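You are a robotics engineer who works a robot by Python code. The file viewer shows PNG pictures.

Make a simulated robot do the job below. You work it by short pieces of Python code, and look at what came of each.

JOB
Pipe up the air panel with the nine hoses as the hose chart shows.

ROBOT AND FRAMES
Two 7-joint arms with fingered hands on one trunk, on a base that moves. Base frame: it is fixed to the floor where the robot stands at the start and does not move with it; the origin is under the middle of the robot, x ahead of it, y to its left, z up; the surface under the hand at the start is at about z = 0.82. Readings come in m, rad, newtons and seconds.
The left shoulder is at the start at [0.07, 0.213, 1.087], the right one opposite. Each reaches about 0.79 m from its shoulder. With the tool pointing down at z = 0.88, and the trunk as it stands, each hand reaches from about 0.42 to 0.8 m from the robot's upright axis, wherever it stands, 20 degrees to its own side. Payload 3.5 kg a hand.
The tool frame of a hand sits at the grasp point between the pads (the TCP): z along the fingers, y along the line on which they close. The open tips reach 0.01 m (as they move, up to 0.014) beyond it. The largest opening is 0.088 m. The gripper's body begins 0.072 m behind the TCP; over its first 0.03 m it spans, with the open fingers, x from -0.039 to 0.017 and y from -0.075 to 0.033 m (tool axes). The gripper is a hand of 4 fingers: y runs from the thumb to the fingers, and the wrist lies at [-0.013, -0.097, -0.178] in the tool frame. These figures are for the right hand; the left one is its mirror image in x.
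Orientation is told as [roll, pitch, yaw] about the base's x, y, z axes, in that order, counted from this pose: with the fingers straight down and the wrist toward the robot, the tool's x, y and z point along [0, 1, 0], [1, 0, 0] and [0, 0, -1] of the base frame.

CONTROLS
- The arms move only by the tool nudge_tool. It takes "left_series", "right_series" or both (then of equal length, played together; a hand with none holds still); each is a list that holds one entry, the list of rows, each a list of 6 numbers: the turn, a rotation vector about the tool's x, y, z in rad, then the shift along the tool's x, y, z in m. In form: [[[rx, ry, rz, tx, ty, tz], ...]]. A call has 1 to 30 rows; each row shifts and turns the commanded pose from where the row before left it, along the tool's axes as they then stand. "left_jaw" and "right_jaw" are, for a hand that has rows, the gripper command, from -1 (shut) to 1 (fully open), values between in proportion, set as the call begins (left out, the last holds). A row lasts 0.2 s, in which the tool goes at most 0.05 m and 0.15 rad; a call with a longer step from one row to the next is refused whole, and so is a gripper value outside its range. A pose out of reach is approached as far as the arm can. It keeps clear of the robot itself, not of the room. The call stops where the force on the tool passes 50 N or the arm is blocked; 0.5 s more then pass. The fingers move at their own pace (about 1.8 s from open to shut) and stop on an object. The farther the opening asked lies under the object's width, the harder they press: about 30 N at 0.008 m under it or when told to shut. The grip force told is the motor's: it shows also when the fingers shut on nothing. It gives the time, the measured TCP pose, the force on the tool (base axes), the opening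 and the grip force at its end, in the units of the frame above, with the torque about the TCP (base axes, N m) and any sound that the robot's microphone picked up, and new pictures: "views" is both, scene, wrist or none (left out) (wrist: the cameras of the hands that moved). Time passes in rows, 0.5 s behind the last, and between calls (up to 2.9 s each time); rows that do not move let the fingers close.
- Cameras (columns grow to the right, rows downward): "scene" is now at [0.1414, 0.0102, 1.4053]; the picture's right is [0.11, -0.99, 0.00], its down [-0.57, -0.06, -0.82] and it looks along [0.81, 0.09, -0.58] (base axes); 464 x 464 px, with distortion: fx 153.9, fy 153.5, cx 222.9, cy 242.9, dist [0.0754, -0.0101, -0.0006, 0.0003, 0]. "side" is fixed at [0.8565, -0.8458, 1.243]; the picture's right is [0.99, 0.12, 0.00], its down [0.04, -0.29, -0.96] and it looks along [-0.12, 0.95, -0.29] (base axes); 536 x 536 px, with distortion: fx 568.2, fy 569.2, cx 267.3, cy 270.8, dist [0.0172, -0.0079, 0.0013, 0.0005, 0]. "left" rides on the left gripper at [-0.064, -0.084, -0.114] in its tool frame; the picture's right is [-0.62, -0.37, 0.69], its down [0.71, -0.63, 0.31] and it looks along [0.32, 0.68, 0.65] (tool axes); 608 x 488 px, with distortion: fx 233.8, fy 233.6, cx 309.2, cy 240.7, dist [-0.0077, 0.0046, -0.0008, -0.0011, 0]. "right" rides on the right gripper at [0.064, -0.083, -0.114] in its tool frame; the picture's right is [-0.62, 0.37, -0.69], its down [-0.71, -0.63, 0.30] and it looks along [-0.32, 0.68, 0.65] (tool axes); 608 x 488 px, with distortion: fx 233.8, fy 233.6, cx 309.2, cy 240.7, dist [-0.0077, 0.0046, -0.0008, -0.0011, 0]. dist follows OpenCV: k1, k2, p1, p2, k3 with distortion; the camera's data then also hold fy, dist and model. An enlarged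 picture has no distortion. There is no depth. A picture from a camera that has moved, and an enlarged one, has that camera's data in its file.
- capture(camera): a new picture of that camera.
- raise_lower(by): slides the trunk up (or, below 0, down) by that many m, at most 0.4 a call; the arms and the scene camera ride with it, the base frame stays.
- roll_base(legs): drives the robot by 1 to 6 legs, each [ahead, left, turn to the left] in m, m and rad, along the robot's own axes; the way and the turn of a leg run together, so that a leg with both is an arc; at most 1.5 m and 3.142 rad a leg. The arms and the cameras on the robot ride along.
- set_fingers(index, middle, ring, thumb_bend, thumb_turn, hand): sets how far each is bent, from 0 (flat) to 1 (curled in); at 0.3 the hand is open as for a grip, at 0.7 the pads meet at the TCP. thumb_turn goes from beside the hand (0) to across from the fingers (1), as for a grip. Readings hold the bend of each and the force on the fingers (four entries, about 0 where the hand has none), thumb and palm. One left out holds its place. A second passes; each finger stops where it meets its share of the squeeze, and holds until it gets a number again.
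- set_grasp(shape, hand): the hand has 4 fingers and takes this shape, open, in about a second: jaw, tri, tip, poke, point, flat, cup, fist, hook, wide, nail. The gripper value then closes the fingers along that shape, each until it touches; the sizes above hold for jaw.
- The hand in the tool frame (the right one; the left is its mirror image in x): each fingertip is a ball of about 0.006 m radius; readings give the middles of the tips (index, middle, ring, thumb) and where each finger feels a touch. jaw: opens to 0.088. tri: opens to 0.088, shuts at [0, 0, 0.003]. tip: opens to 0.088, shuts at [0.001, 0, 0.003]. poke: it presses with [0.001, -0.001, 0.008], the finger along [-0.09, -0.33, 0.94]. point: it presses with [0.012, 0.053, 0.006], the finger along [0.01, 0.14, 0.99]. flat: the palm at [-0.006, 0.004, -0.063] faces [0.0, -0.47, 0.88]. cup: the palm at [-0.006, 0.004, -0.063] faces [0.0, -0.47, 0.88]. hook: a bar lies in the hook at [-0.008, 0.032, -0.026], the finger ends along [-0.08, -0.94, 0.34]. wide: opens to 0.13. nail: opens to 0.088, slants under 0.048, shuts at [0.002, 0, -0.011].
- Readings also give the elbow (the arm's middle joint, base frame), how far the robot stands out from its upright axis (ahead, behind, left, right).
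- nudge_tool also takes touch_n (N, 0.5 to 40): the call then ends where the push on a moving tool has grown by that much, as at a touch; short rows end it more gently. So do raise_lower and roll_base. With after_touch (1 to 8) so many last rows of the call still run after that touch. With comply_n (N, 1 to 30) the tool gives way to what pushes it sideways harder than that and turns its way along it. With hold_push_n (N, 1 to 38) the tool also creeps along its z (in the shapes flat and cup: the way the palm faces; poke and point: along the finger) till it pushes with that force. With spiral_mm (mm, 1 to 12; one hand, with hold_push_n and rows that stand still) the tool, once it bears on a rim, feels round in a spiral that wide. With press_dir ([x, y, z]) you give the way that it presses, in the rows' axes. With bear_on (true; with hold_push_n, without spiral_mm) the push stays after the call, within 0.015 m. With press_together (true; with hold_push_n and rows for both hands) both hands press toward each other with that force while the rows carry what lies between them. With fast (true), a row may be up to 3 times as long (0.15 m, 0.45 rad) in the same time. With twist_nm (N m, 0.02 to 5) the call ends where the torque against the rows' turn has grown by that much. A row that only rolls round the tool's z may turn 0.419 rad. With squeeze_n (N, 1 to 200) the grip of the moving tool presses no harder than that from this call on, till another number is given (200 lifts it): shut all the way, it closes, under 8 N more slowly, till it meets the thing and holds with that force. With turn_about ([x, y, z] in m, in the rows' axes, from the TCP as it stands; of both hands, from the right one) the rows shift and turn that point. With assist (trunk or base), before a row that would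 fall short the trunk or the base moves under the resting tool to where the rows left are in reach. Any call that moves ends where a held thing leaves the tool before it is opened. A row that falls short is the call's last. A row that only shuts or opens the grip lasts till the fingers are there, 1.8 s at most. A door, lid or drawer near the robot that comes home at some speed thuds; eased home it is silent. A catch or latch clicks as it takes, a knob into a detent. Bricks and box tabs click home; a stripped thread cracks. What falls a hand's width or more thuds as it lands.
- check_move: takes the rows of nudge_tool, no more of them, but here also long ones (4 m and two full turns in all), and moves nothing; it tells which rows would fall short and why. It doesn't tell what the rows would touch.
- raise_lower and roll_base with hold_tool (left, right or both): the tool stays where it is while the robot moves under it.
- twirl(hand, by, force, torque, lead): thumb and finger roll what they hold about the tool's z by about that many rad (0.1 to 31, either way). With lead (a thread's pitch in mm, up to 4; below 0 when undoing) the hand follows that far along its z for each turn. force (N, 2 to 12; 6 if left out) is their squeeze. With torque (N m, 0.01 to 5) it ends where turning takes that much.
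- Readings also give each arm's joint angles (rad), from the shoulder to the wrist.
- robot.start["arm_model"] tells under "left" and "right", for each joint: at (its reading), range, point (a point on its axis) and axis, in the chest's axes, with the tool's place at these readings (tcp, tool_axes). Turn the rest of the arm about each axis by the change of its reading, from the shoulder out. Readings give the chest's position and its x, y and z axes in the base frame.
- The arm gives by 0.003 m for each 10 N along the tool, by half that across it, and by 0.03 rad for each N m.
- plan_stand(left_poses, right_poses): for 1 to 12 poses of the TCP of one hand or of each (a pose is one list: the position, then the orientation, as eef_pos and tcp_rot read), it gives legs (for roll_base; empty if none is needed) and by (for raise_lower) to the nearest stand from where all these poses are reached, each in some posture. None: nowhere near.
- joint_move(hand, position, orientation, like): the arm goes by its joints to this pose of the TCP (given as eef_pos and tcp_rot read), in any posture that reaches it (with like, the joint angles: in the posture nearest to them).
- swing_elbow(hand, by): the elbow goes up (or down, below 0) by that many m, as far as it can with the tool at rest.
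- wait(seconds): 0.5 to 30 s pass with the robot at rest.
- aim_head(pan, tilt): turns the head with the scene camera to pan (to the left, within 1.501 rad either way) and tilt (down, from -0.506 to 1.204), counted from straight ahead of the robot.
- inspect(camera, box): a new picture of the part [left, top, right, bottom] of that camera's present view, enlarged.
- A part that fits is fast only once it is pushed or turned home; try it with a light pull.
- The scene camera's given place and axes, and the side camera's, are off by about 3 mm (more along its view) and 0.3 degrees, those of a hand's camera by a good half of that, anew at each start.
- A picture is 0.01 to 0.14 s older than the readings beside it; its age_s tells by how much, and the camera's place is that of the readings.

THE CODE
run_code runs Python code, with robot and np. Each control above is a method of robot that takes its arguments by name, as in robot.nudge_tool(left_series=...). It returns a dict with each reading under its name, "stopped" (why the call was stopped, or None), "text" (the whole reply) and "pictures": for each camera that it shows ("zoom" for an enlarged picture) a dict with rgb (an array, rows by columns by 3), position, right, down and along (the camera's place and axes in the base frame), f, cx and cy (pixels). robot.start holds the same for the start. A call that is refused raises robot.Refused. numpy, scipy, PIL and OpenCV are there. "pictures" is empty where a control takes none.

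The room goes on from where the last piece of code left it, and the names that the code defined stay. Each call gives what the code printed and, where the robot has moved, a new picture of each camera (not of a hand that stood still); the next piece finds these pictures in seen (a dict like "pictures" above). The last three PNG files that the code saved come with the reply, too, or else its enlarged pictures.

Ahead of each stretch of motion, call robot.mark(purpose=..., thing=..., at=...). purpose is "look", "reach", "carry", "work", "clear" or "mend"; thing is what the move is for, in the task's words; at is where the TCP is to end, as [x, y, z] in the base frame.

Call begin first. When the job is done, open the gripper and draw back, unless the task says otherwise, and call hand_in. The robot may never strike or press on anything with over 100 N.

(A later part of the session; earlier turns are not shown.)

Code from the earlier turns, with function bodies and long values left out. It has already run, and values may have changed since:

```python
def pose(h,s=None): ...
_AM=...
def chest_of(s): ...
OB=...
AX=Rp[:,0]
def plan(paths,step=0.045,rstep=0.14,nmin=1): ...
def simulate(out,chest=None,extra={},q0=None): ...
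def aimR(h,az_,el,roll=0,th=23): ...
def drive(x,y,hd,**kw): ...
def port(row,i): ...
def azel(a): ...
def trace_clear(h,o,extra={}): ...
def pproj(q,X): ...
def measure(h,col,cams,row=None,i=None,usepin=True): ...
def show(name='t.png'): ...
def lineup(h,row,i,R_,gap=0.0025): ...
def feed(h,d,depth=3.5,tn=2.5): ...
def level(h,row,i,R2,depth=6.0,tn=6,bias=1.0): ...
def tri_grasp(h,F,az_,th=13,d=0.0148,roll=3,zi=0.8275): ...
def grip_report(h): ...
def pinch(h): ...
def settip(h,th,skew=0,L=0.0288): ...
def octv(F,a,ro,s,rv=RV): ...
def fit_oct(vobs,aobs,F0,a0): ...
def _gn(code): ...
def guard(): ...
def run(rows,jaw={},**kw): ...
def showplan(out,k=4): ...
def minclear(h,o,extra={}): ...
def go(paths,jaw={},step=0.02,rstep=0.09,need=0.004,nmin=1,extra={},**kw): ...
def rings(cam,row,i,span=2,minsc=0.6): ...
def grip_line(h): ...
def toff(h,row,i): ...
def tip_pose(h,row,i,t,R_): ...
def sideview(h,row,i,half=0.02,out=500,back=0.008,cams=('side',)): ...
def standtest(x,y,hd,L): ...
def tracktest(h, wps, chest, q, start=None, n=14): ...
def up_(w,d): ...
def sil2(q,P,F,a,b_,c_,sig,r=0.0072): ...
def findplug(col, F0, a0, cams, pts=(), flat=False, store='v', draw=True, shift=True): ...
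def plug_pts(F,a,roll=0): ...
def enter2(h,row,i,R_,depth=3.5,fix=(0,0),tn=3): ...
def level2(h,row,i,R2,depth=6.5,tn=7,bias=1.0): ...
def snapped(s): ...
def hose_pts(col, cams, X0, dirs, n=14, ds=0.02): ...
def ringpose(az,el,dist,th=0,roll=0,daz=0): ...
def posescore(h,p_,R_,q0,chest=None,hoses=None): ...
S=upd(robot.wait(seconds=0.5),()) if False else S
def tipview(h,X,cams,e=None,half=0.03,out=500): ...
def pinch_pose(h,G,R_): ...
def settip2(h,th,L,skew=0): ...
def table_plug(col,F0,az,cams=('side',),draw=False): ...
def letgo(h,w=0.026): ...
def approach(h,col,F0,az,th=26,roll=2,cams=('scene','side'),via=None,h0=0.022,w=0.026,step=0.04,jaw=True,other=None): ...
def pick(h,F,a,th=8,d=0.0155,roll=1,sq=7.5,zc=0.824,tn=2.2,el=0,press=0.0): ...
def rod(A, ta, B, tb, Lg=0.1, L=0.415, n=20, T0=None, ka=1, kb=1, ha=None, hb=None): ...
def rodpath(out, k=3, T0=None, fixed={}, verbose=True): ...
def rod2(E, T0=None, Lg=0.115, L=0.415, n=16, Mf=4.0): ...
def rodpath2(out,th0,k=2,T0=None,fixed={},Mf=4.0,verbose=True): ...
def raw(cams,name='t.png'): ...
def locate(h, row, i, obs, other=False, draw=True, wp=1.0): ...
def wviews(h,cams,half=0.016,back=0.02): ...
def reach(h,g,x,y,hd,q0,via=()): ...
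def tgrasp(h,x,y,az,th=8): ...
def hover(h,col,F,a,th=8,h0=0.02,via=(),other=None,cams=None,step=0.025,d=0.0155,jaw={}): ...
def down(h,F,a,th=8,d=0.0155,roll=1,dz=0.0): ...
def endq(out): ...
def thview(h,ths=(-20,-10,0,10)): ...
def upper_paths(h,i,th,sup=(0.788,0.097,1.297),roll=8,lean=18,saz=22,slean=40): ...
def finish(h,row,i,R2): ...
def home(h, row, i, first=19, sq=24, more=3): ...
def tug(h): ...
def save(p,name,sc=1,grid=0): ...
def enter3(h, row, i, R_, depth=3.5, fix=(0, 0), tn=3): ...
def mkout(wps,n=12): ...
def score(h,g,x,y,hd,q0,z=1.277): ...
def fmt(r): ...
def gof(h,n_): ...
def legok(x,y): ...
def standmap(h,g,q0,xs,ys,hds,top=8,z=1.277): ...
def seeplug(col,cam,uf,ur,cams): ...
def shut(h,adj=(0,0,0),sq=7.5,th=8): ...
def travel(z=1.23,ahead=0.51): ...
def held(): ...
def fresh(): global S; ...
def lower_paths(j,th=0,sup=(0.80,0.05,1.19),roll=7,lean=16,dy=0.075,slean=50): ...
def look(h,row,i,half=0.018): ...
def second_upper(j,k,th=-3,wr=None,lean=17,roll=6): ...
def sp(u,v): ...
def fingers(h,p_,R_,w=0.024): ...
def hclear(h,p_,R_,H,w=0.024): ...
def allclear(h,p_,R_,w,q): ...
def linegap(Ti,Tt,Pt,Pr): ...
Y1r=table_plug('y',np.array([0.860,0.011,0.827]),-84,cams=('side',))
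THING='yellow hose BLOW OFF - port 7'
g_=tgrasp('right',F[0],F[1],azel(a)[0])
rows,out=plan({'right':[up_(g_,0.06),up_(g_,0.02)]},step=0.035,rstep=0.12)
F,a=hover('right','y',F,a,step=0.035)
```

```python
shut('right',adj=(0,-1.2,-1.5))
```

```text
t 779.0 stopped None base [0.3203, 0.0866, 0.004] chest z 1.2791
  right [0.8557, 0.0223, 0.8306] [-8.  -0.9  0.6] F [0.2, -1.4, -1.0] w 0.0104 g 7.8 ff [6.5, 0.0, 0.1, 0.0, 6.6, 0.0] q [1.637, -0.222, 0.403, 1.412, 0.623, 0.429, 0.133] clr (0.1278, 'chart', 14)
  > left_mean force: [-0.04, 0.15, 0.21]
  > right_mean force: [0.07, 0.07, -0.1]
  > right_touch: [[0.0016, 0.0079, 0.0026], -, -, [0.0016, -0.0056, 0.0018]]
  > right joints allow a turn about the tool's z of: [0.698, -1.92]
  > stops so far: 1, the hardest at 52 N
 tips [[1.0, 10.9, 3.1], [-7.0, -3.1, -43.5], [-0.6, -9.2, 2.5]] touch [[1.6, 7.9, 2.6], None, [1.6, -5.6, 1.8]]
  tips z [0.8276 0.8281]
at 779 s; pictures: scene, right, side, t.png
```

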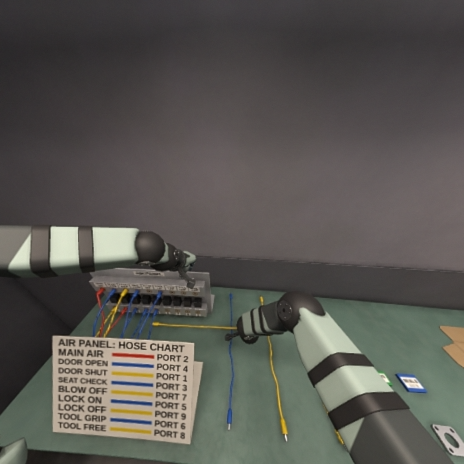

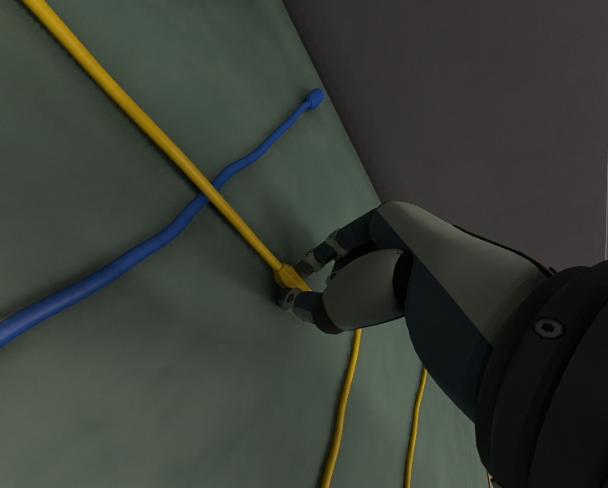

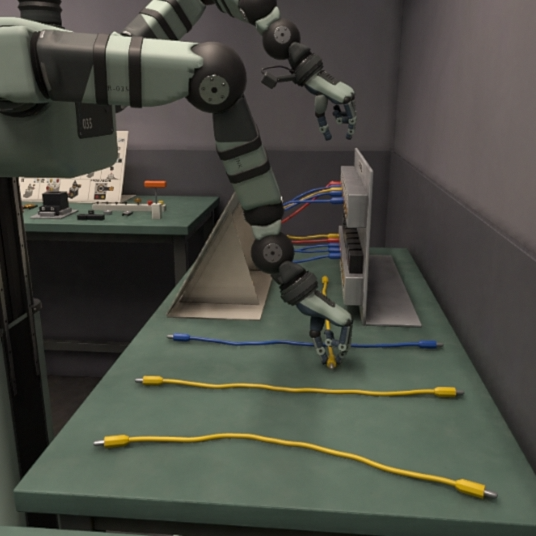

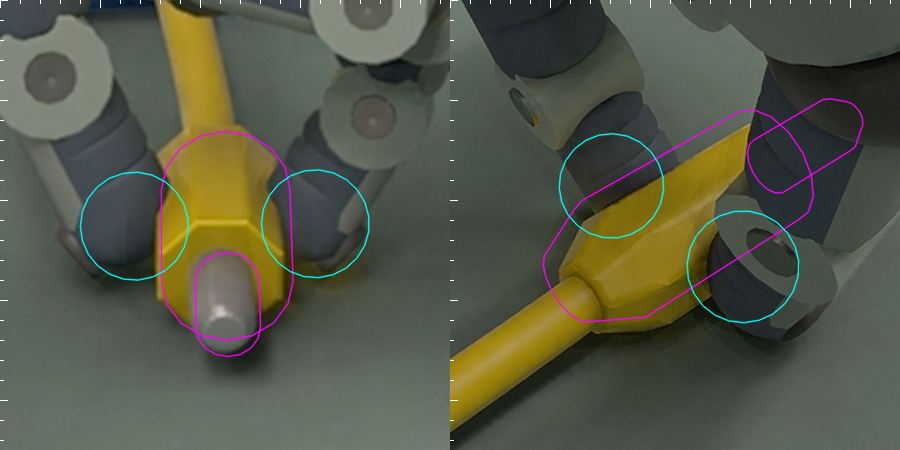

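```python
ch=chest_of(S)
for x in (0.81,0.835):
  for y in (0.15,0.17,0.19,0.21):
    g=tgrasp('left',x,y,92)
    print(x,y,end=' '); tracktest('left',[up_(g,0.22),up_(g,0.13),g],ch,np.array(S['left_joint angles']))
pr,Rr=pose('right')
for w in [(np.array([0.78,-0.29,0.885]),aimR('right',-95,14,1,8)),(np.array([0.79,-0.275,0.885]),aimR('right',-95,14,1,8)),(np.array([0.80,-0.275,0.885]),aimR('right',-95,14,1,8))]:
    tracktest('right',[(pr+[0,-0.02,0.03],Rr),w],ch,np.array(S['right_joint angles']))
print(pose('left'),S['left_width'],OB)
```

```text
0.81 0.15    left [39pl29 e0 m0.38] [68up23 e0 m0.31] [32ta28 e0 m0.21] [ 1.58 -0.19  0.59  1.49  0.85  0.56  0.2 ]
0.81 0.17    left [38pl29 e0 m0.40] [51up23 e0 m0.37] [26ch12 e0 m0.28] [ 1.59 -0.13  0.59  1.54  0.82  0.6   0.17]
0.81 0.19    left [37up29 e0 m0.41] [36up23 e0 m0.42] [13ch12 e0 m0.34] [ 1.6  -0.06  0.58  1.59  0.8   0.63  0.13]
0.81 0.21    left [25up29 e0 m0.43] [26up29 e0 m0.44] [4ch13 e0 m0.41] [1.6  0.01 0.57 1.62 0.76 0.67 0.07]
0.835 0.15    left [28pl29 e0 m0.40] [57pl23 e0 m0.33] [32ta28 e0 m0.23] [ 1.56 -0.17  0.6   1.39  0.81  0.51  0.09]
0.835 0.17    left [24pl29 e0 m0.43] [40up23 e0 m0.39] [31ch11 e0 m0.30] [ 1.57 -0.11  0.6   1.44  0.78  0.55  0.06]
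0.835 0.19    left [22pl29 e0 m0.44] [21up23 e0 m0.45] [21up23 e0 m0.36] [ 1.58 -0.04  0.59  1.49  0.75  0.58  0.02]
0.835 0.21    left [16up29 e0 m0.46] [4up23 e0 m0.47] [4up23 e0 m0.42] [ 1.59  0.02  0.59  1.53  0.71  0.61 -0.02]
   right [36ta28 e0 m0.18] [64ta28 e0 m0.27] [ 1.9   0.24 -0.11  1.92  0.23  0.75 -0.2 ]
   right [36ta28 e0 m0.18] [64ta28 e0 m0.26] [ 1.9   0.21 -0.05  1.9   0.3   0.72 -0.15]
   right [36ta28 e0 m0.18] [64ta28 e0 m0.26] [ 1.89  0.21 -0.05  1.87  0.3   0.69 -0.16]
(array([0.8521, 0.2722, 1.1788]), array([[ 0.2897,  0.9488,  0.1258],
       [ 0.9198, -0.3123,  0.2374],
       [ 0.2645,  0.047 , -0.9632]])) 0.0267 {'low': (array([0.8843, 0.4626, 0.8835]), array([[ 0.9995, -0.0303,  0.    ],
       [ 0.0303,  0.9995,  0.    ],
       [ 0.    ,  0.    ,  1.    ]]), array([0.017 , 0.24  , 0.0285])), 'up': (array([0.8843, 0.4626, 1.0435]), array([[ 0.9995, -0.0303,  0.    ],
       [ 0.0303,  0.9995,  0.    ],
       [ 0.    ,  0.    ,  1.    ]]), array([0.017 , 0.24  , 0.0315])), 'sol': (array([0.8878, 0.4628, 0.9315]), array([[ 0.9995, -0.0303,  0.    ],
       [ 0.0303,  0.9995,  0.    ],
       [ 0.    ,  0.    ,  1.    ]]), array([0.0135, 0.22  , 0.0215])), 'plate': (array([0.9053, 0.4633, 0.971 ]), array([[ 0.9995, -0.0303,  0.    ],
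       [ 0.0303,  0.9995,  0.    ],
       [ 0.    ,  0.    ,  1.    ]]), array([0.004, 0.261, 0.151])), 'foot': (array([0.9662, 0.4662, 0.823 ]), array([[ 0.9996, -0.029 ,  0.    ],
       [ 0.029 ,  0.9996,  0.    ],
       [ 0.    ,  0.    ,  1.    ]]), array([0.055, 0.261, 0.003])), 'chart': (array([0.589 , 0.417 , 0.9535]), array([[ 0.4901, -0.029 , -0.8712],
       [ 0.0142,  0.9996, -0.0253],
       [ 0.8716,  0.    ,  0.4903]]), array([0.1509, 0.216 , 0.003 ])), 'g1': (array([0.6594, 0.29  , 0.9233]), array([[-0.2686,  0.    , -0.9633],
       [ 0.    ,  1.    ,  0.    ],
       [ 0.9633,  0.    , -0.2686]]), array([0.108, 0.002, 0.01 ])), 'g2': (array([0.6514, 0.549 , 0.9233]), array([[-0.2686,  0.    , -0.9633],
       [ 0.    ,  1.    ,  0.    ],
       [ 0.9633,  0.    , -0.2686]]), array([0.108, 0.002, 0.01 ])), 'table': (array([0.79, 0.24, 0.79]), array([[ 0.9996, -0.029 ,  0.    ],
       [ 0.029 ,  0.9996,  0.    ],
       [ 0.    ,  0.    ,  1.    ]]), array([0.305, 0.585, 0.03 ])), 'wall': (array([1.224, 0.   , 1.   ]), array([[ 0.9997, -0.0255,  0.    ],
       [ 0.0255,  0.9997,  0.    ],
       [ 0.    ,  0.    ,  1.    ]]), array([0.1, 2. , 1. ]))}
at 779 s; pictures: none, as the robot has not moved
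```

```python
pr,Rr=pose('right'); g=tgrasp('left',0.825,0.165,92)
wr=(np.array([0.80,-0.282,0.885]),aimR('right',-95,14,1,8))
paths={'right':[(pr+[-0.002,-0.03,0.028],Rr),wr],'left':[(g[0]+[0.005,0.02,0.30],g[1]),up_(g,0.13)]}
rows,out=plan(paths,step=0.025,rstep=0.1); simulate(out)
robot.mark(purpose='carry',thing=THING,at=wr[0].tolist())
go(paths,step=0.025,rstep=0.1); grip_report('right')
```

```text
sim right n 18 err 0.0001 clear (0.032, 'table', 28) limit margin 0.18 q [ 1.9   0.23 -0.06  1.86  0.28  0.69 -0.19]
 sim left n 18 err 0.0001 clear (0.0475, 'up', 23) limit margin 0.36 q [ 1.94 -0.04  0.75  1.79  0.96  0.42  0.21]
 arm-arm 0.091
t 783.8 stopped None base [0.3203, 0.0866, 0.004] chest z 1.2802
  right [0.7995, -0.2823, 0.8846] [-21.8  -0.9  -4.8] F [-0.1, -0.1, -0.5] w 0.0101 g 7.4 ff [6.5, 0.0, 0.0, 0.0, 6.6, 0.0] q [1.904, 0.222, -0.077, 1.88, 0.265, 0.696, -0.178] clr (0.1963, 'table', 16)
  left [0.8275, 0.1493, 0.9627] [ 8.  -1.1  1.8] F [0.3, -0.3, 0.2] w 0.0267 g 0.1 ff [0.0, 0.0, 0.0, 0.0, 0.0, 0.0] q [1.953, -0.04, 0.75, 1.803, 0.965, 0.419, 0.216] clr (0.0654, 'chart', 16)
  > right_touch: [[0.0008, 0.0082, 0.0033], -, -, [0.0017, -0.006, 0.0031]]
  > left joints allow a turn about the tool's z of: [4.363, -0.873]
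  > right joints allow a turn about the tool's z of: [2.094, -4.014]
  > stops so far: 1, the hardest at 52 N
  off plan mm [-0.5 -0.3 -0.4] deg 0.3
  off plan mm [2.  0.2 2.7] deg 0.2
 tips [[1.0, 10.9, 3.1], [-6.9, -2.1, -49.7], [1.7, -9.9, 2.0]] touch [[0.8, 8.2, 3.3], None, [1.7, -6.0, 3.1]]
at 784 s; pictures: scene, right, left, side
```

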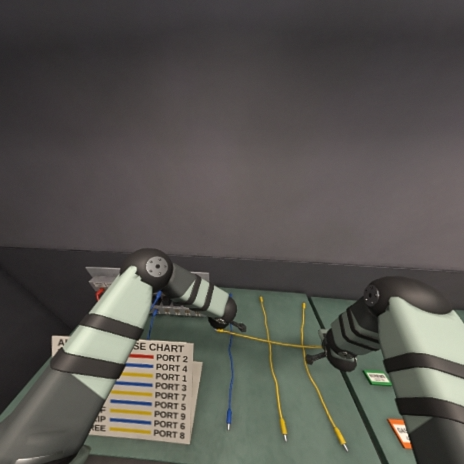

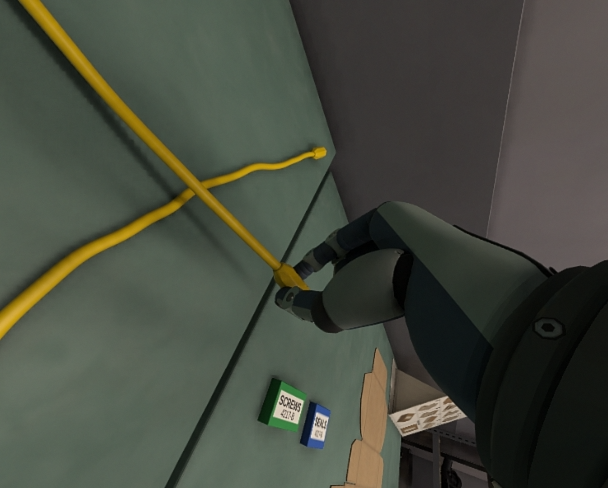

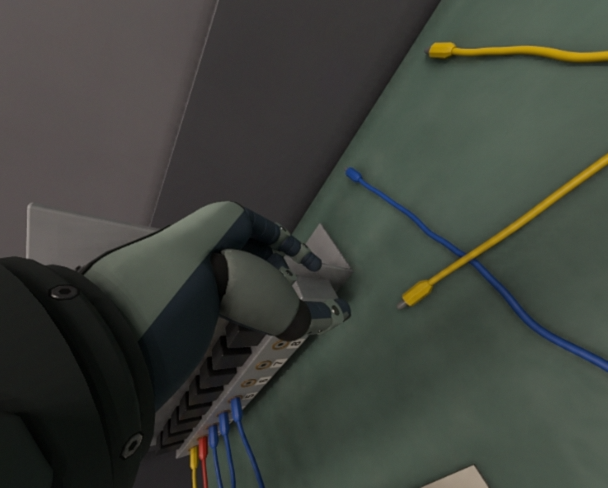

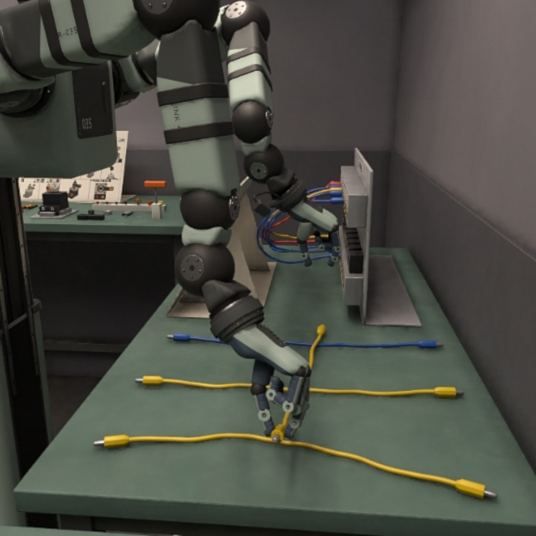

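```python
r=seeplug('y','left',(405,301),(430,283),['left','side']); print(r)
```

```text
[0.836 0.167 0.827] 85.0 0.033
 plug F [0.8347 0.1647 0.827 ] az,el (86.8, -0.0) cam shifts [ 0.1 -0.5] cost -158
(array([0.8347, 0.1647, 0.827 ]), array([ 0.0562,  0.9984, -0.    ]))
at 784 s; pictures: t.png
```

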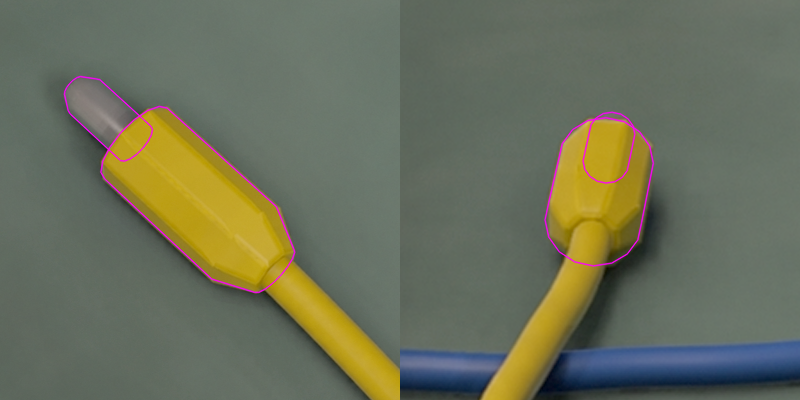

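```python
F,a=r; F,a=hover('left','y',F,a); print(F,a)
```

```text
t 785.6 stopped None base [0.3203, 0.0866, 0.004] chest z 1.2802
  left [0.8325, 0.1471, 0.8493] [ 8.3 -0.9 -3.3] F [-0.7, -1.3, 0.6] w 0.0267 g 0.1 ff [0.0, 0.1, 0.0, 0.0, 0.0, 0.0] q [1.662, -0.103, 0.572, 1.559, 0.728, 0.56, 0.033] clr (0.0391, 'chart', 12)
  > right_touch: [[0.0013, 0.0076, 0.0027], -, -, [0.0013, -0.006, 0.0035]]
  > left joints allow a turn about the tool's z of: [2.443, -0.873]
  > stops so far: 1, the hardest at 52 N
  off plan mm [-1.2 -1.7 -1.7] deg 0.3
 plug F [0.8342 0.1649 0.8269] az,el (86.7, -0.4) cam shifts [ 0.7 -0.5] cost -144
[0.8342 0.1649 0.8269] [ 0.057   0.9983 -0.007 ]
at 786 s; pictures: scene, left, side, t.png
```

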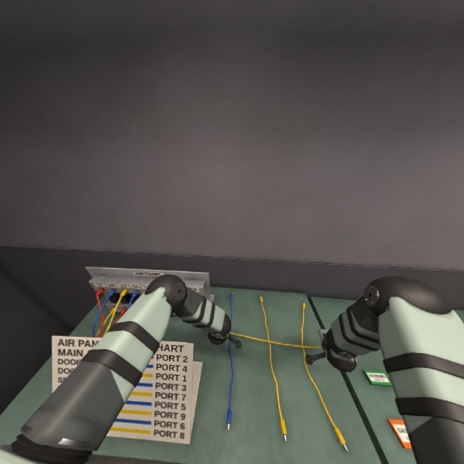

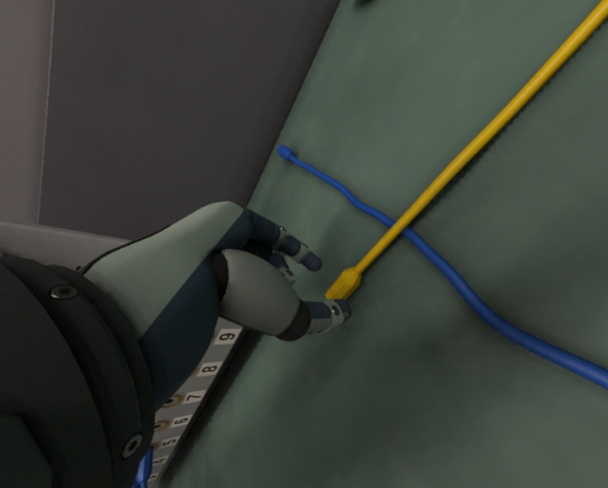

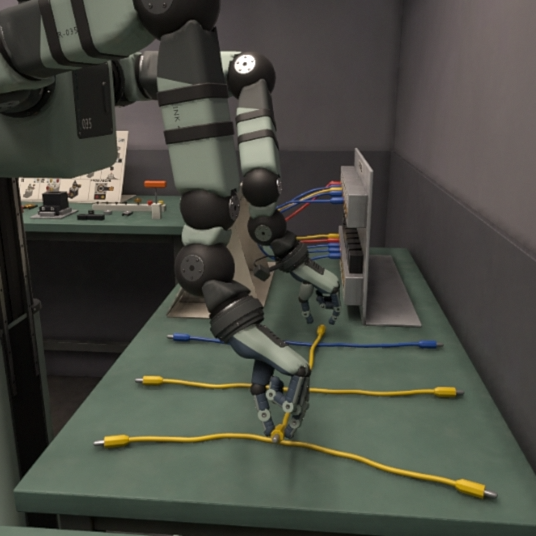

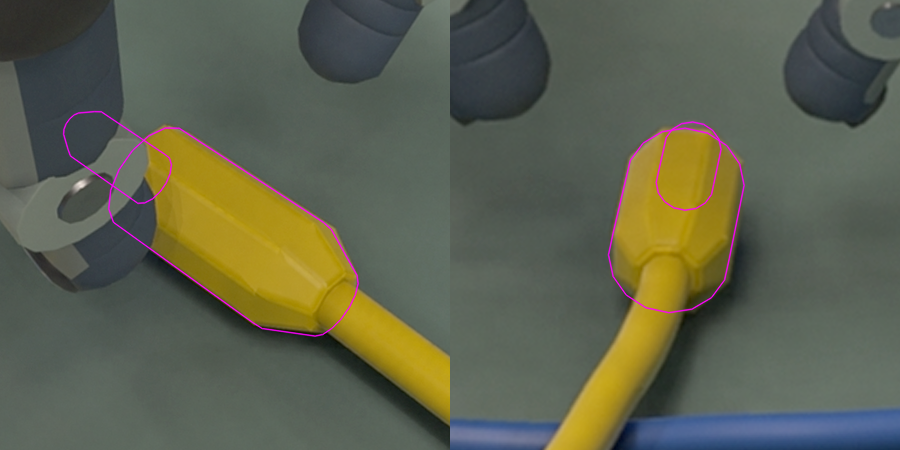

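```python
down('left',F,a,d=0.015)
```

```text
t 787.4 stopped None base [0.3204, 0.0866, 0.004] chest z 1.2803
  left [0.8341, 0.1521, 0.8311] [ 7.8 -1.2 -3.2] F [-0.9, -0.4, 2.5] w 0.0266 g 0.0 ff [0.1, 0.0, 0.0, 0.0, 1.6, 0.1] q [1.611, -0.108, 0.543, 1.504, 0.681, 0.572, 0.009] clr (0.0276, 'chart', 12)
  > left_touch: [-, -, -, [-0.003, -0.0247, 0.0104]]
  > right_touch: [[0.0007, 0.0076, 0.0029], -, -, [0.0008, -0.0061, 0.0018]]
  > left joints allow a turn about the tool's z of: [2.269, -0.873]
  > stops so far: 1, the hardest at 52 N
  off plan mm [0.9 2.6 1.1] deg 0.3
  tips z [0.8286 0.827 ] axis z 0.8270 fk-read [-1.6 -1.7  3. ]
at 787 s; pictures: scene, left, side, t.png
```

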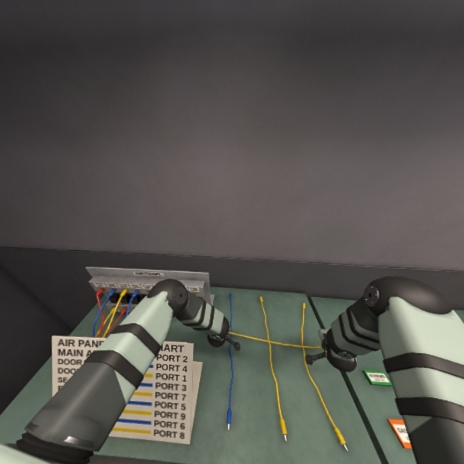

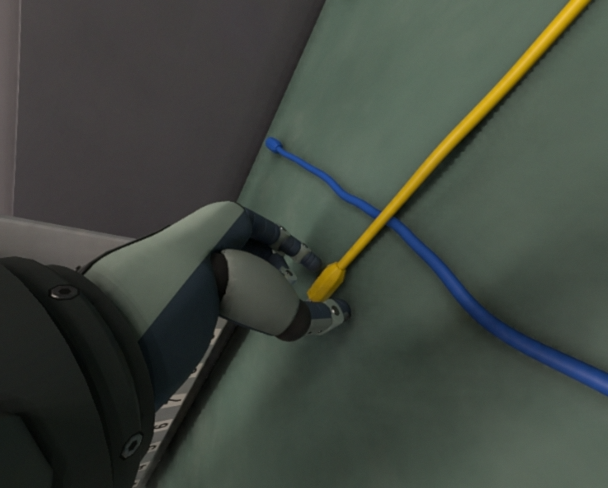

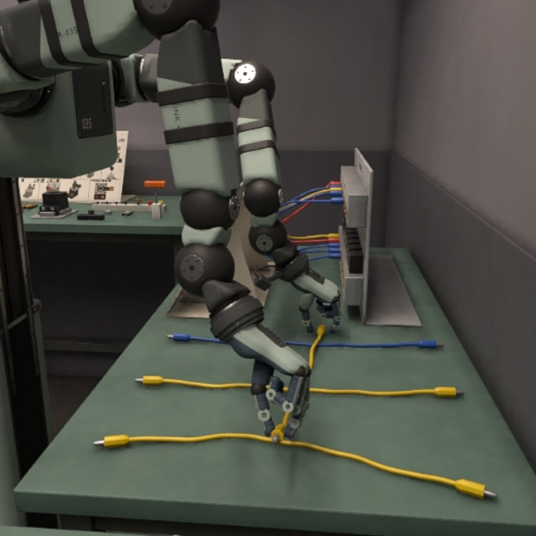

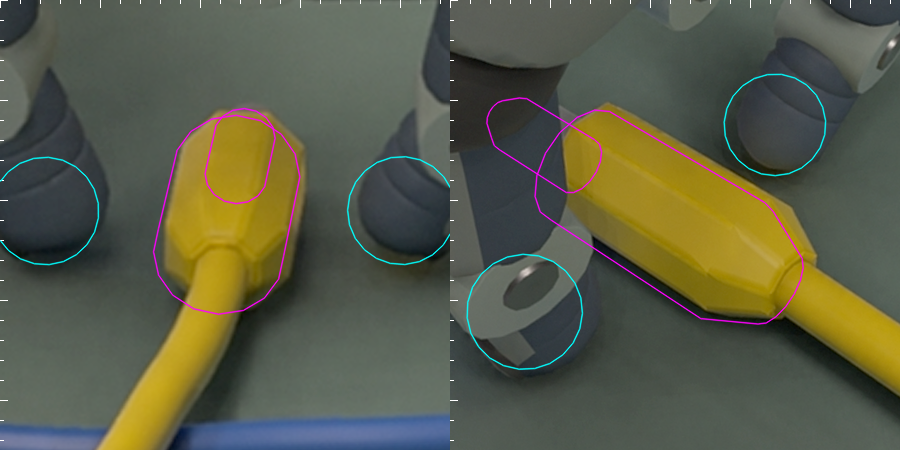

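```python
shut('left',adj=(0.3,-1.0,0.4))
```

```text
t 789.2 stopped None base [0.3203, 0.0866, 0.004] chest z 1.2802
  left [0.8338, 0.1498, 0.8315] [ 7.8 -1.1 -3.2] F [0.8, 0.5, 0.3] w 0.0108 g 7.6 ff [7.2, 0.0, 0.1, 0.0, 7.2, 0.0] q [1.611, -0.11, 0.545, 1.504, 0.684, 0.571, 0.01] clr (0.0279, 'chart', 12)
  > left_mean force: [0.12, 0.18, 0.02]
  > left_touch: [[-0.001, 0.0084, 0.0036], -, -, [-0.0001, -0.0039, 0.0024]]
  > right_mean force: [-0.2, 0.05, -0.12]
  > right_touch: [[0.0009, 0.0078, 0.0025], -, -, [0.0015, -0.0062, 0.0025]]
  > left joints allow a turn about the tool's z of: [2.269, -0.873]
  > stops so far: 1, the hardest at 52 N
 tips [[-0.7, 12.1, 3.0], [7.1, -3.3, -44.9], [-0.4, -10.1, 1.2]] touch [[-1.0, 8.4, 3.6], None, [-0.1, -3.9, 2.4]]
  tips z [0.8287 0.8301]
at 789 s; pictures: scene, left, side, t.png
```

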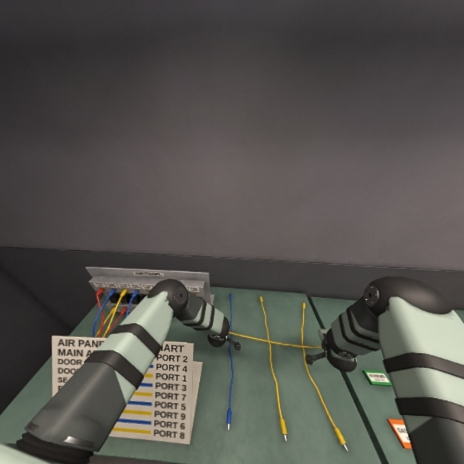

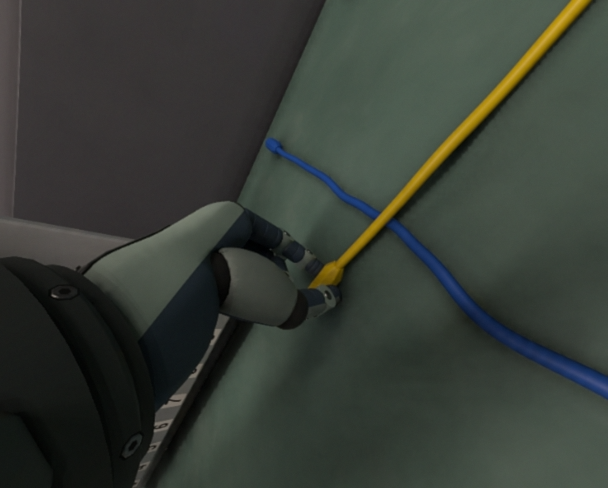

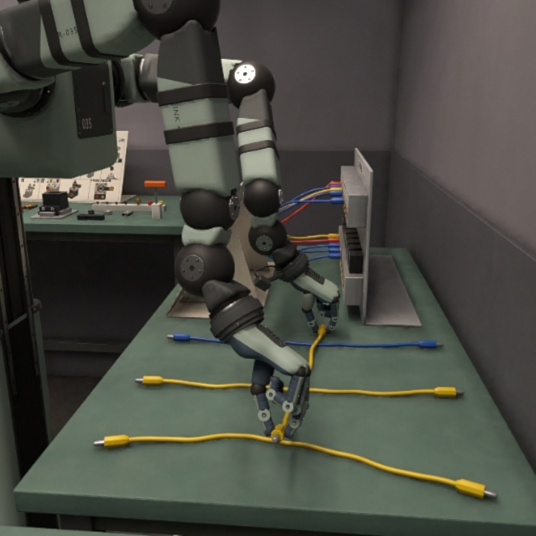

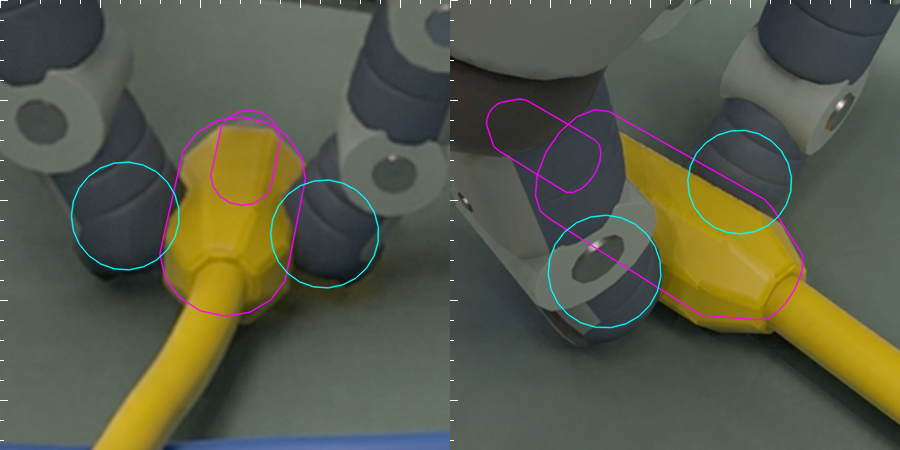

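```python
tl,tr=travel(); pl,Rl=pose('left'); pr,Rr=pose('right')
paths={'left':[(pl+[0,-0.004,0.06],Rl),(np.array([0.825,0.16,1.08]),aimR('left',78,16,3,8)),tl],'right':[(pr+[0.002,0.02,0.03],Rr),(np.array([0.82,-0.21,1.085]),aimR('right',-78,20,3,8)),tr]}
rows,out=plan(paths,step=0.03,rstep=0.1); simulate(out); trace_clear('left',out['left'])
print([round(np.linalg.norm(p-q),3) for p,q in zip(out['left'][0],out['right'][0])])
```

```text
sim left n 18 err 0.0001 clear (0.0274, 'chart', 12) limit margin 0.26 q [ 2.71  0.43  0.76  2.18  0.9   0.21 -0.74]
 sim right n 18 err 0.0002 clear (0.0823, 'table', 28) limit margin 0.06 q [ 2.9   0.17  0.42  2.2   0.5   0.15 -0.67]
 arm-arm 0.152
left 27ch12 32ch12 43ch13 50pl23 50ch16 56pl23 59up25 59up25 60up25 61up25 66pl29 65pl29 68pl29 75pl29 88pl29 102pl28 118pl28 130pl28 136pl28
[np.float64(0.436), np.float64(0.43), np.float64(0.418), np.float64(0.406), np.float64(0.397), np.float64(0.391), np.float64(0.386), np.float64(0.382), np.float64(0.377), np.float64(0.372), np.float64(0.365), np.float64(0.358), np.float64(0.353), np.float64(0.35), np.float64(0.349), np.float64(0.349), np.float64(0.349), np.float64(0.35), np.float64(0.35)]
at 789 s; pictures: none, as the robot has not moved
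```

```python
tl,tr=travel(z=1.215); paths['left'][-1]=tl; paths['right'][-1]=tr
print(legok(0.29,0.40),[legok(0.32-0.03*t,0.087+0.313*t) for t in np.linspace(0,1,5)])
robot.mark(purpose='carry',thing=THING,at=(port('U',5)-AX*0.04).tolist())
go(paths,step=0.03,rstep=0.1); grip_report('left'); grip_report('right')
assert held()
drive(0.29,0.40,0); fresh(); print(held())
```

```text
True [np.True_, np.True_, np.True_, np.True_, np.True_]
t 794.0 stopped None base [0.3203, 0.0866, 0.004] chest z 1.2792
  left [0.8291, 0.2578, 1.2148] [ 34.8  -4.6 -31.6] F [0.2, -0.2, -0.6] w 0.0095 g 7.7 ff [7.1, 0.0, 0.1, 0.0, 7.2, 0.1] q [2.674, 0.424, 0.777, 2.201, 0.92, 0.251, -0.707] clr (0.2367, 'chart', 16)
  right [0.8286, -0.0917, 1.2153] [-35.   -4.4  32.4] F [-0.3, 0.2, -0.3] w 0.01 g 6.9 ff [6.4, 0.0, 0.1, 0.1, 6.5, 0.0] q [2.962, -0.072, 0.209, 2.236, 0.195, 0.182, -0.576] clr (0.3507, 'chart', 16)
  > left_touch: [[-0.0008, 0.008, 0.0028], -, -, [-0.0009, -0.0051, 0.0031]]
  > right_touch: [[0.0008, 0.0084, 0.0033], -, -, [0.0004, -0.0058, 0.0022]]
  > left joints allow a turn about the tool's z of: [2.269, -1.222]
  > right joints allow a turn about the tool's z of: [0.524, -2.269]
  > stops so far: 1, the hardest at 52 N
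  off plan mm [-0.5 -0.8 -0.2] deg 0.6
  off plan mm [-2.4 -0.3  0.3] deg 0.2
 tips [[-0.7, 12.1, 3.0], [7.0, -1.2, -49.1], [-1.1, -9.2, 3.3]] touch [[-0.8, 8.0, 2.8], None, [-0.9, -5.1, 3.1]]
 tips [[1.0, 10.9, 3.1], [-6.9, -2.1, -49.7], [1.7, -9.9, 2.0]] touch [[0.8, 8.4, 3.3], None, [0.4, -5.8, 2.2]]
t 796.8 stopped None base [0.2916, 0.4015, -0.004] chest z 1.2785
  left [0.801, 0.5707, 1.2136] [ 35.   -4.5 -32.4] F [0.0, 0.1, -0.6] w 0.0095 g 7.2 ff [7.1, 0.1, 0.0, 0.1, 7.2, 0.1] q [2.674, 0.429, 0.773, 2.204, 0.915, 0.255, -0.719] clr (0.2343, 'chart', 16)
  right [0.7973, 0.2223, 1.2162] [-34.9  -4.4  32.1] F [-0.6, 0.1, 0.1] w 0.01 g 7.6 ff [6.3, 0.0, 0.0, 0.0, 6.5, 0.1] q [2.96, -0.07, 0.209, 2.236, 0.195, 0.182, -0.579] clr (0.2359, 'chart', 16)
  > left_touch: [[-0.0013, 0.0078, 0.0035], -, -, [-0.0006, -0.0053, 0.003]]
  > right_touch: [[0.0008, 0.007, 0.003], -, -, [0.0012, -0.0058, 0.0031]]
  > stops so far: 1, the hardest at 52 N
settled by [[-1.9, -0.6, 0.8], [-0.7, -0.6, -0.4]]
True
at 797 s; pictures: scene, right, left, side
```

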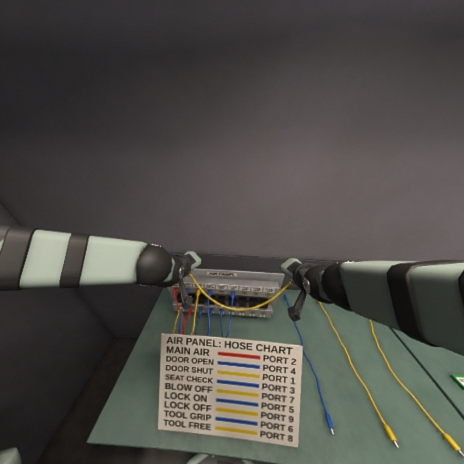

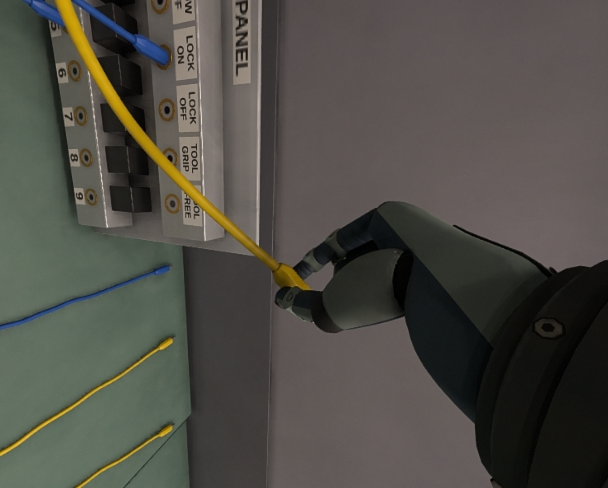

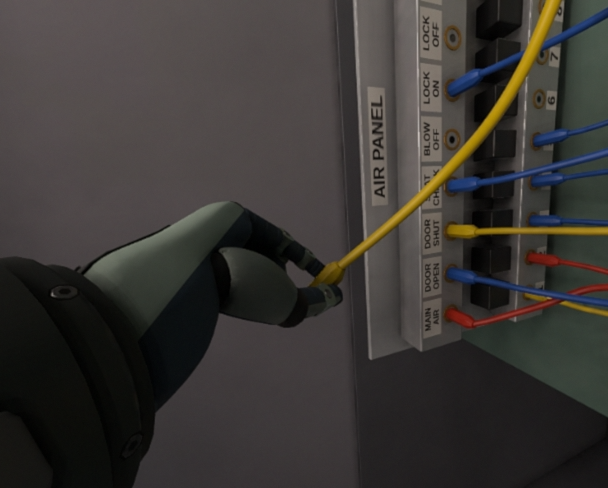

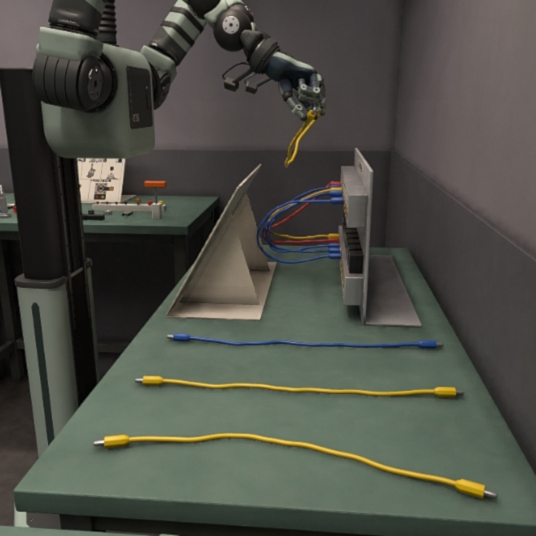

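```python
save(np.vstack([thview('left'),thview('right')]),'t.png')
paths,R_=upper_paths('left',5,-5,slean=50)
rows,out=plan(paths,step=0.02,rstep=0.09); simulate(out); trace_clear('left',out['left']); trace_clear('right',out['right'])
res,T0,th=rodpath2(out,(0,0),k=3)
```

```text
sim left n 17 err 0.0002 clear (0.0154, 'up', 25) limit margin 0.30 q [ 1.93  0.54  0.73  1.66  0.03 -0.29 -1.91]
 sim right n 17 err 0.0002 clear (0.1402, 'plate', 28) limit margin 0.03 q [ 2.88  0.26  0.72  2.18  0.36  0.26 -1.14]
 arm-arm 0.160
left 133pl28 131pl28 126pl28 120pl28 113pl28 105pl29 98pl29 90pl29 84pl29 78pl29 73pl25 67pl25 62pl25 52up25 39up25 26up25 18up25 15up25
right 140pl28 144pl28 150pl28 159pl28 168pl28 176pl28 184pl28 191pl28 196pl28 201pl28 205pl28 206ch19 207ch19 208ch19 208ch19 207ch19 206ch19 205ch19
0 l (61.7, 42.6) th -8 ky 2 kp -3| r (-61.9, 43.0) th -8 ky 2 kp 3| mid [0.76  0.396 1.097] xmin 0.760 zmin 1.097 clear 0.095 chart
3 l (52.8, 42.9) th -11 ky 2 kp -3| r (-59.9, 51.4) th -15 ky 1 kp 3| mid [0.758 0.384 1.09 ] xmin 0.758 zmin 1.088 clear 0.091 chart
6 l (40.1, 43.0) th -15 ky 4 kp -3| r (-58.0, 60.8) th -22 ky -2 kp 3| mid [0.754 0.366 1.081] xmin 0.753 zmin 1.072 clear 0.087 chart
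9 l (27.7, 39.9) th -15 ky 4 kp -3| r (-54.5, 64.0) th -22 ky -4 kp 3| mid [0.743 0.352 1.078] xmin 0.742 zmin 1.054 clear 0.073 up
12 l (15.8, 36.6) th -16 ky 5 kp -2| r (-50.9, 67.0) th -23 ky -7 kp 2| mid [0.727 0.345 1.082] xmin 0.724 zmin 1.036 clear 0.058 up
15 l (5.1, 33.5) th -16 ky 6 kp 1| r (-46.9, 69.7) th -22 ky -7 kp -2| mid [0.708 0.368 1.093] xmin 0.704 zmin 1.010 clear 0.040 chart
17 l (5.0, 33.2) th -16 ky 6 kp 5| r (-45.4, 70.5) th -22 ky -6 kp -2| mid [0.712 0.385 1.091] xmin 0.708 zmin 0.992 clear 0.045 chart
at 797 s; pictures: t.png
```

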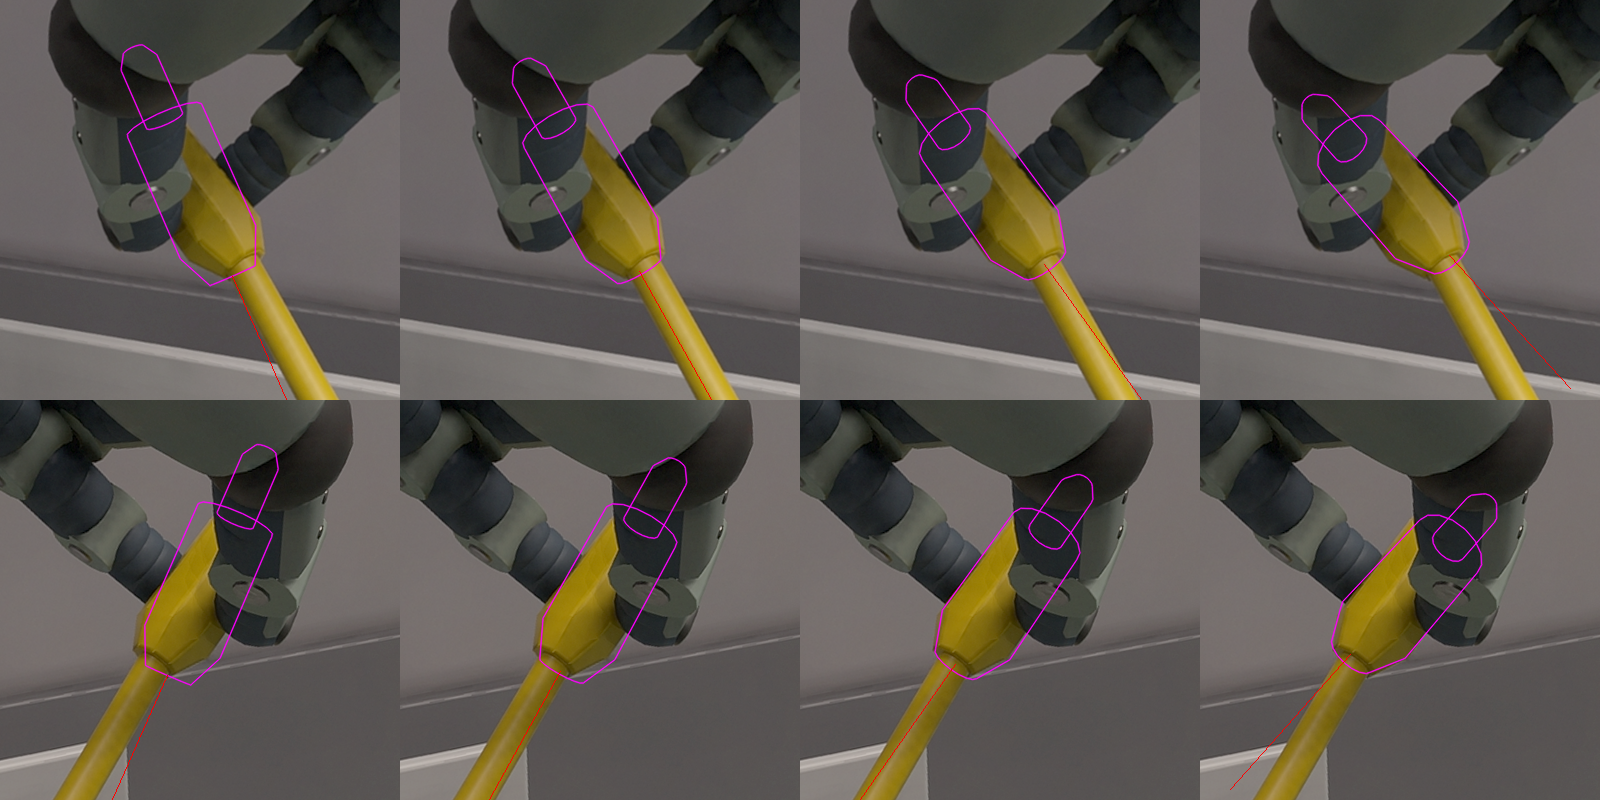

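```python
paths,R_=upper_paths('left',5,-7,slean=48)
robot.mark(purpose='carry',thing=THING,at=paths['left'][-1][0].tolist())
go(paths,step=0.02,rstep=0.09); grip_report('left'); grip_report('right'); look('left','U',5)
```

```text
t 800.6 stopped None base [0.2916, 0.4015, -0.004] chest z 1.2792
  left [0.8336, 0.4624, 1.0235] [ 18.   -7.9 -90.3] F [-0.1, 0.1, -0.2] w 0.0095 g 7.7 ff [7.2, 0.0, 0.0, 0.0, 7.1, 0.0] q [1.948, 0.545, 0.716, 1.677, 0.024, -0.279, -1.906] clr (0.0864, 'plate', 16)
  right [0.7925, 0.3627, 1.3002] [-48.2  -8.1  67.9] F [-0.2, 0.3, -0.3] w 0.01 g 7.3 ff [6.7, 0.0, 0.0, 0.0, 6.7, 0.0] q [2.733, 0.428, 0.953, 2.166, 0.606, 0.248, -1.213] clr (0.2899, 'chart', 16)
  > left_touch: [[-0.0013, 0.0087, 0.003], -, -, [-0.0013, -0.0047, 0.0034]]
  > right_touch: [[0.0002, 0.0084, 0.0031], -, -, [0.0005, -0.0056, 0.0023]]
  > left joints allow a turn about the tool's z of: [1.92, -3.142]
  > right joints allow a turn about the tool's z of: [1.222, -1.92]
  > stops so far: 1, the hardest at 52 N
  off plan mm [1.1 0.4 2.4] deg 0.1
  off plan mm [ 0.1 -2.4  3.2] deg 0.2
 tips [[-0.7, 12.1, 3.0], [7.0, -1.2, -49.1], [-1.1, -9.2, 3.3]] touch [[-1.3, 8.7, 3.0], None, [-1.3, -4.7, 3.4]]
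 tips [[1.0, 10.9, 3.1], [-6.9, -2.1, -49.7], [1.7, -9.9, 2.0]] touch [[0.2, 8.4, 3.1], None, [0.5, -5.6, 2.3]]
at 801 s; pictures: scene, right, left, side, a.png, w.png
```

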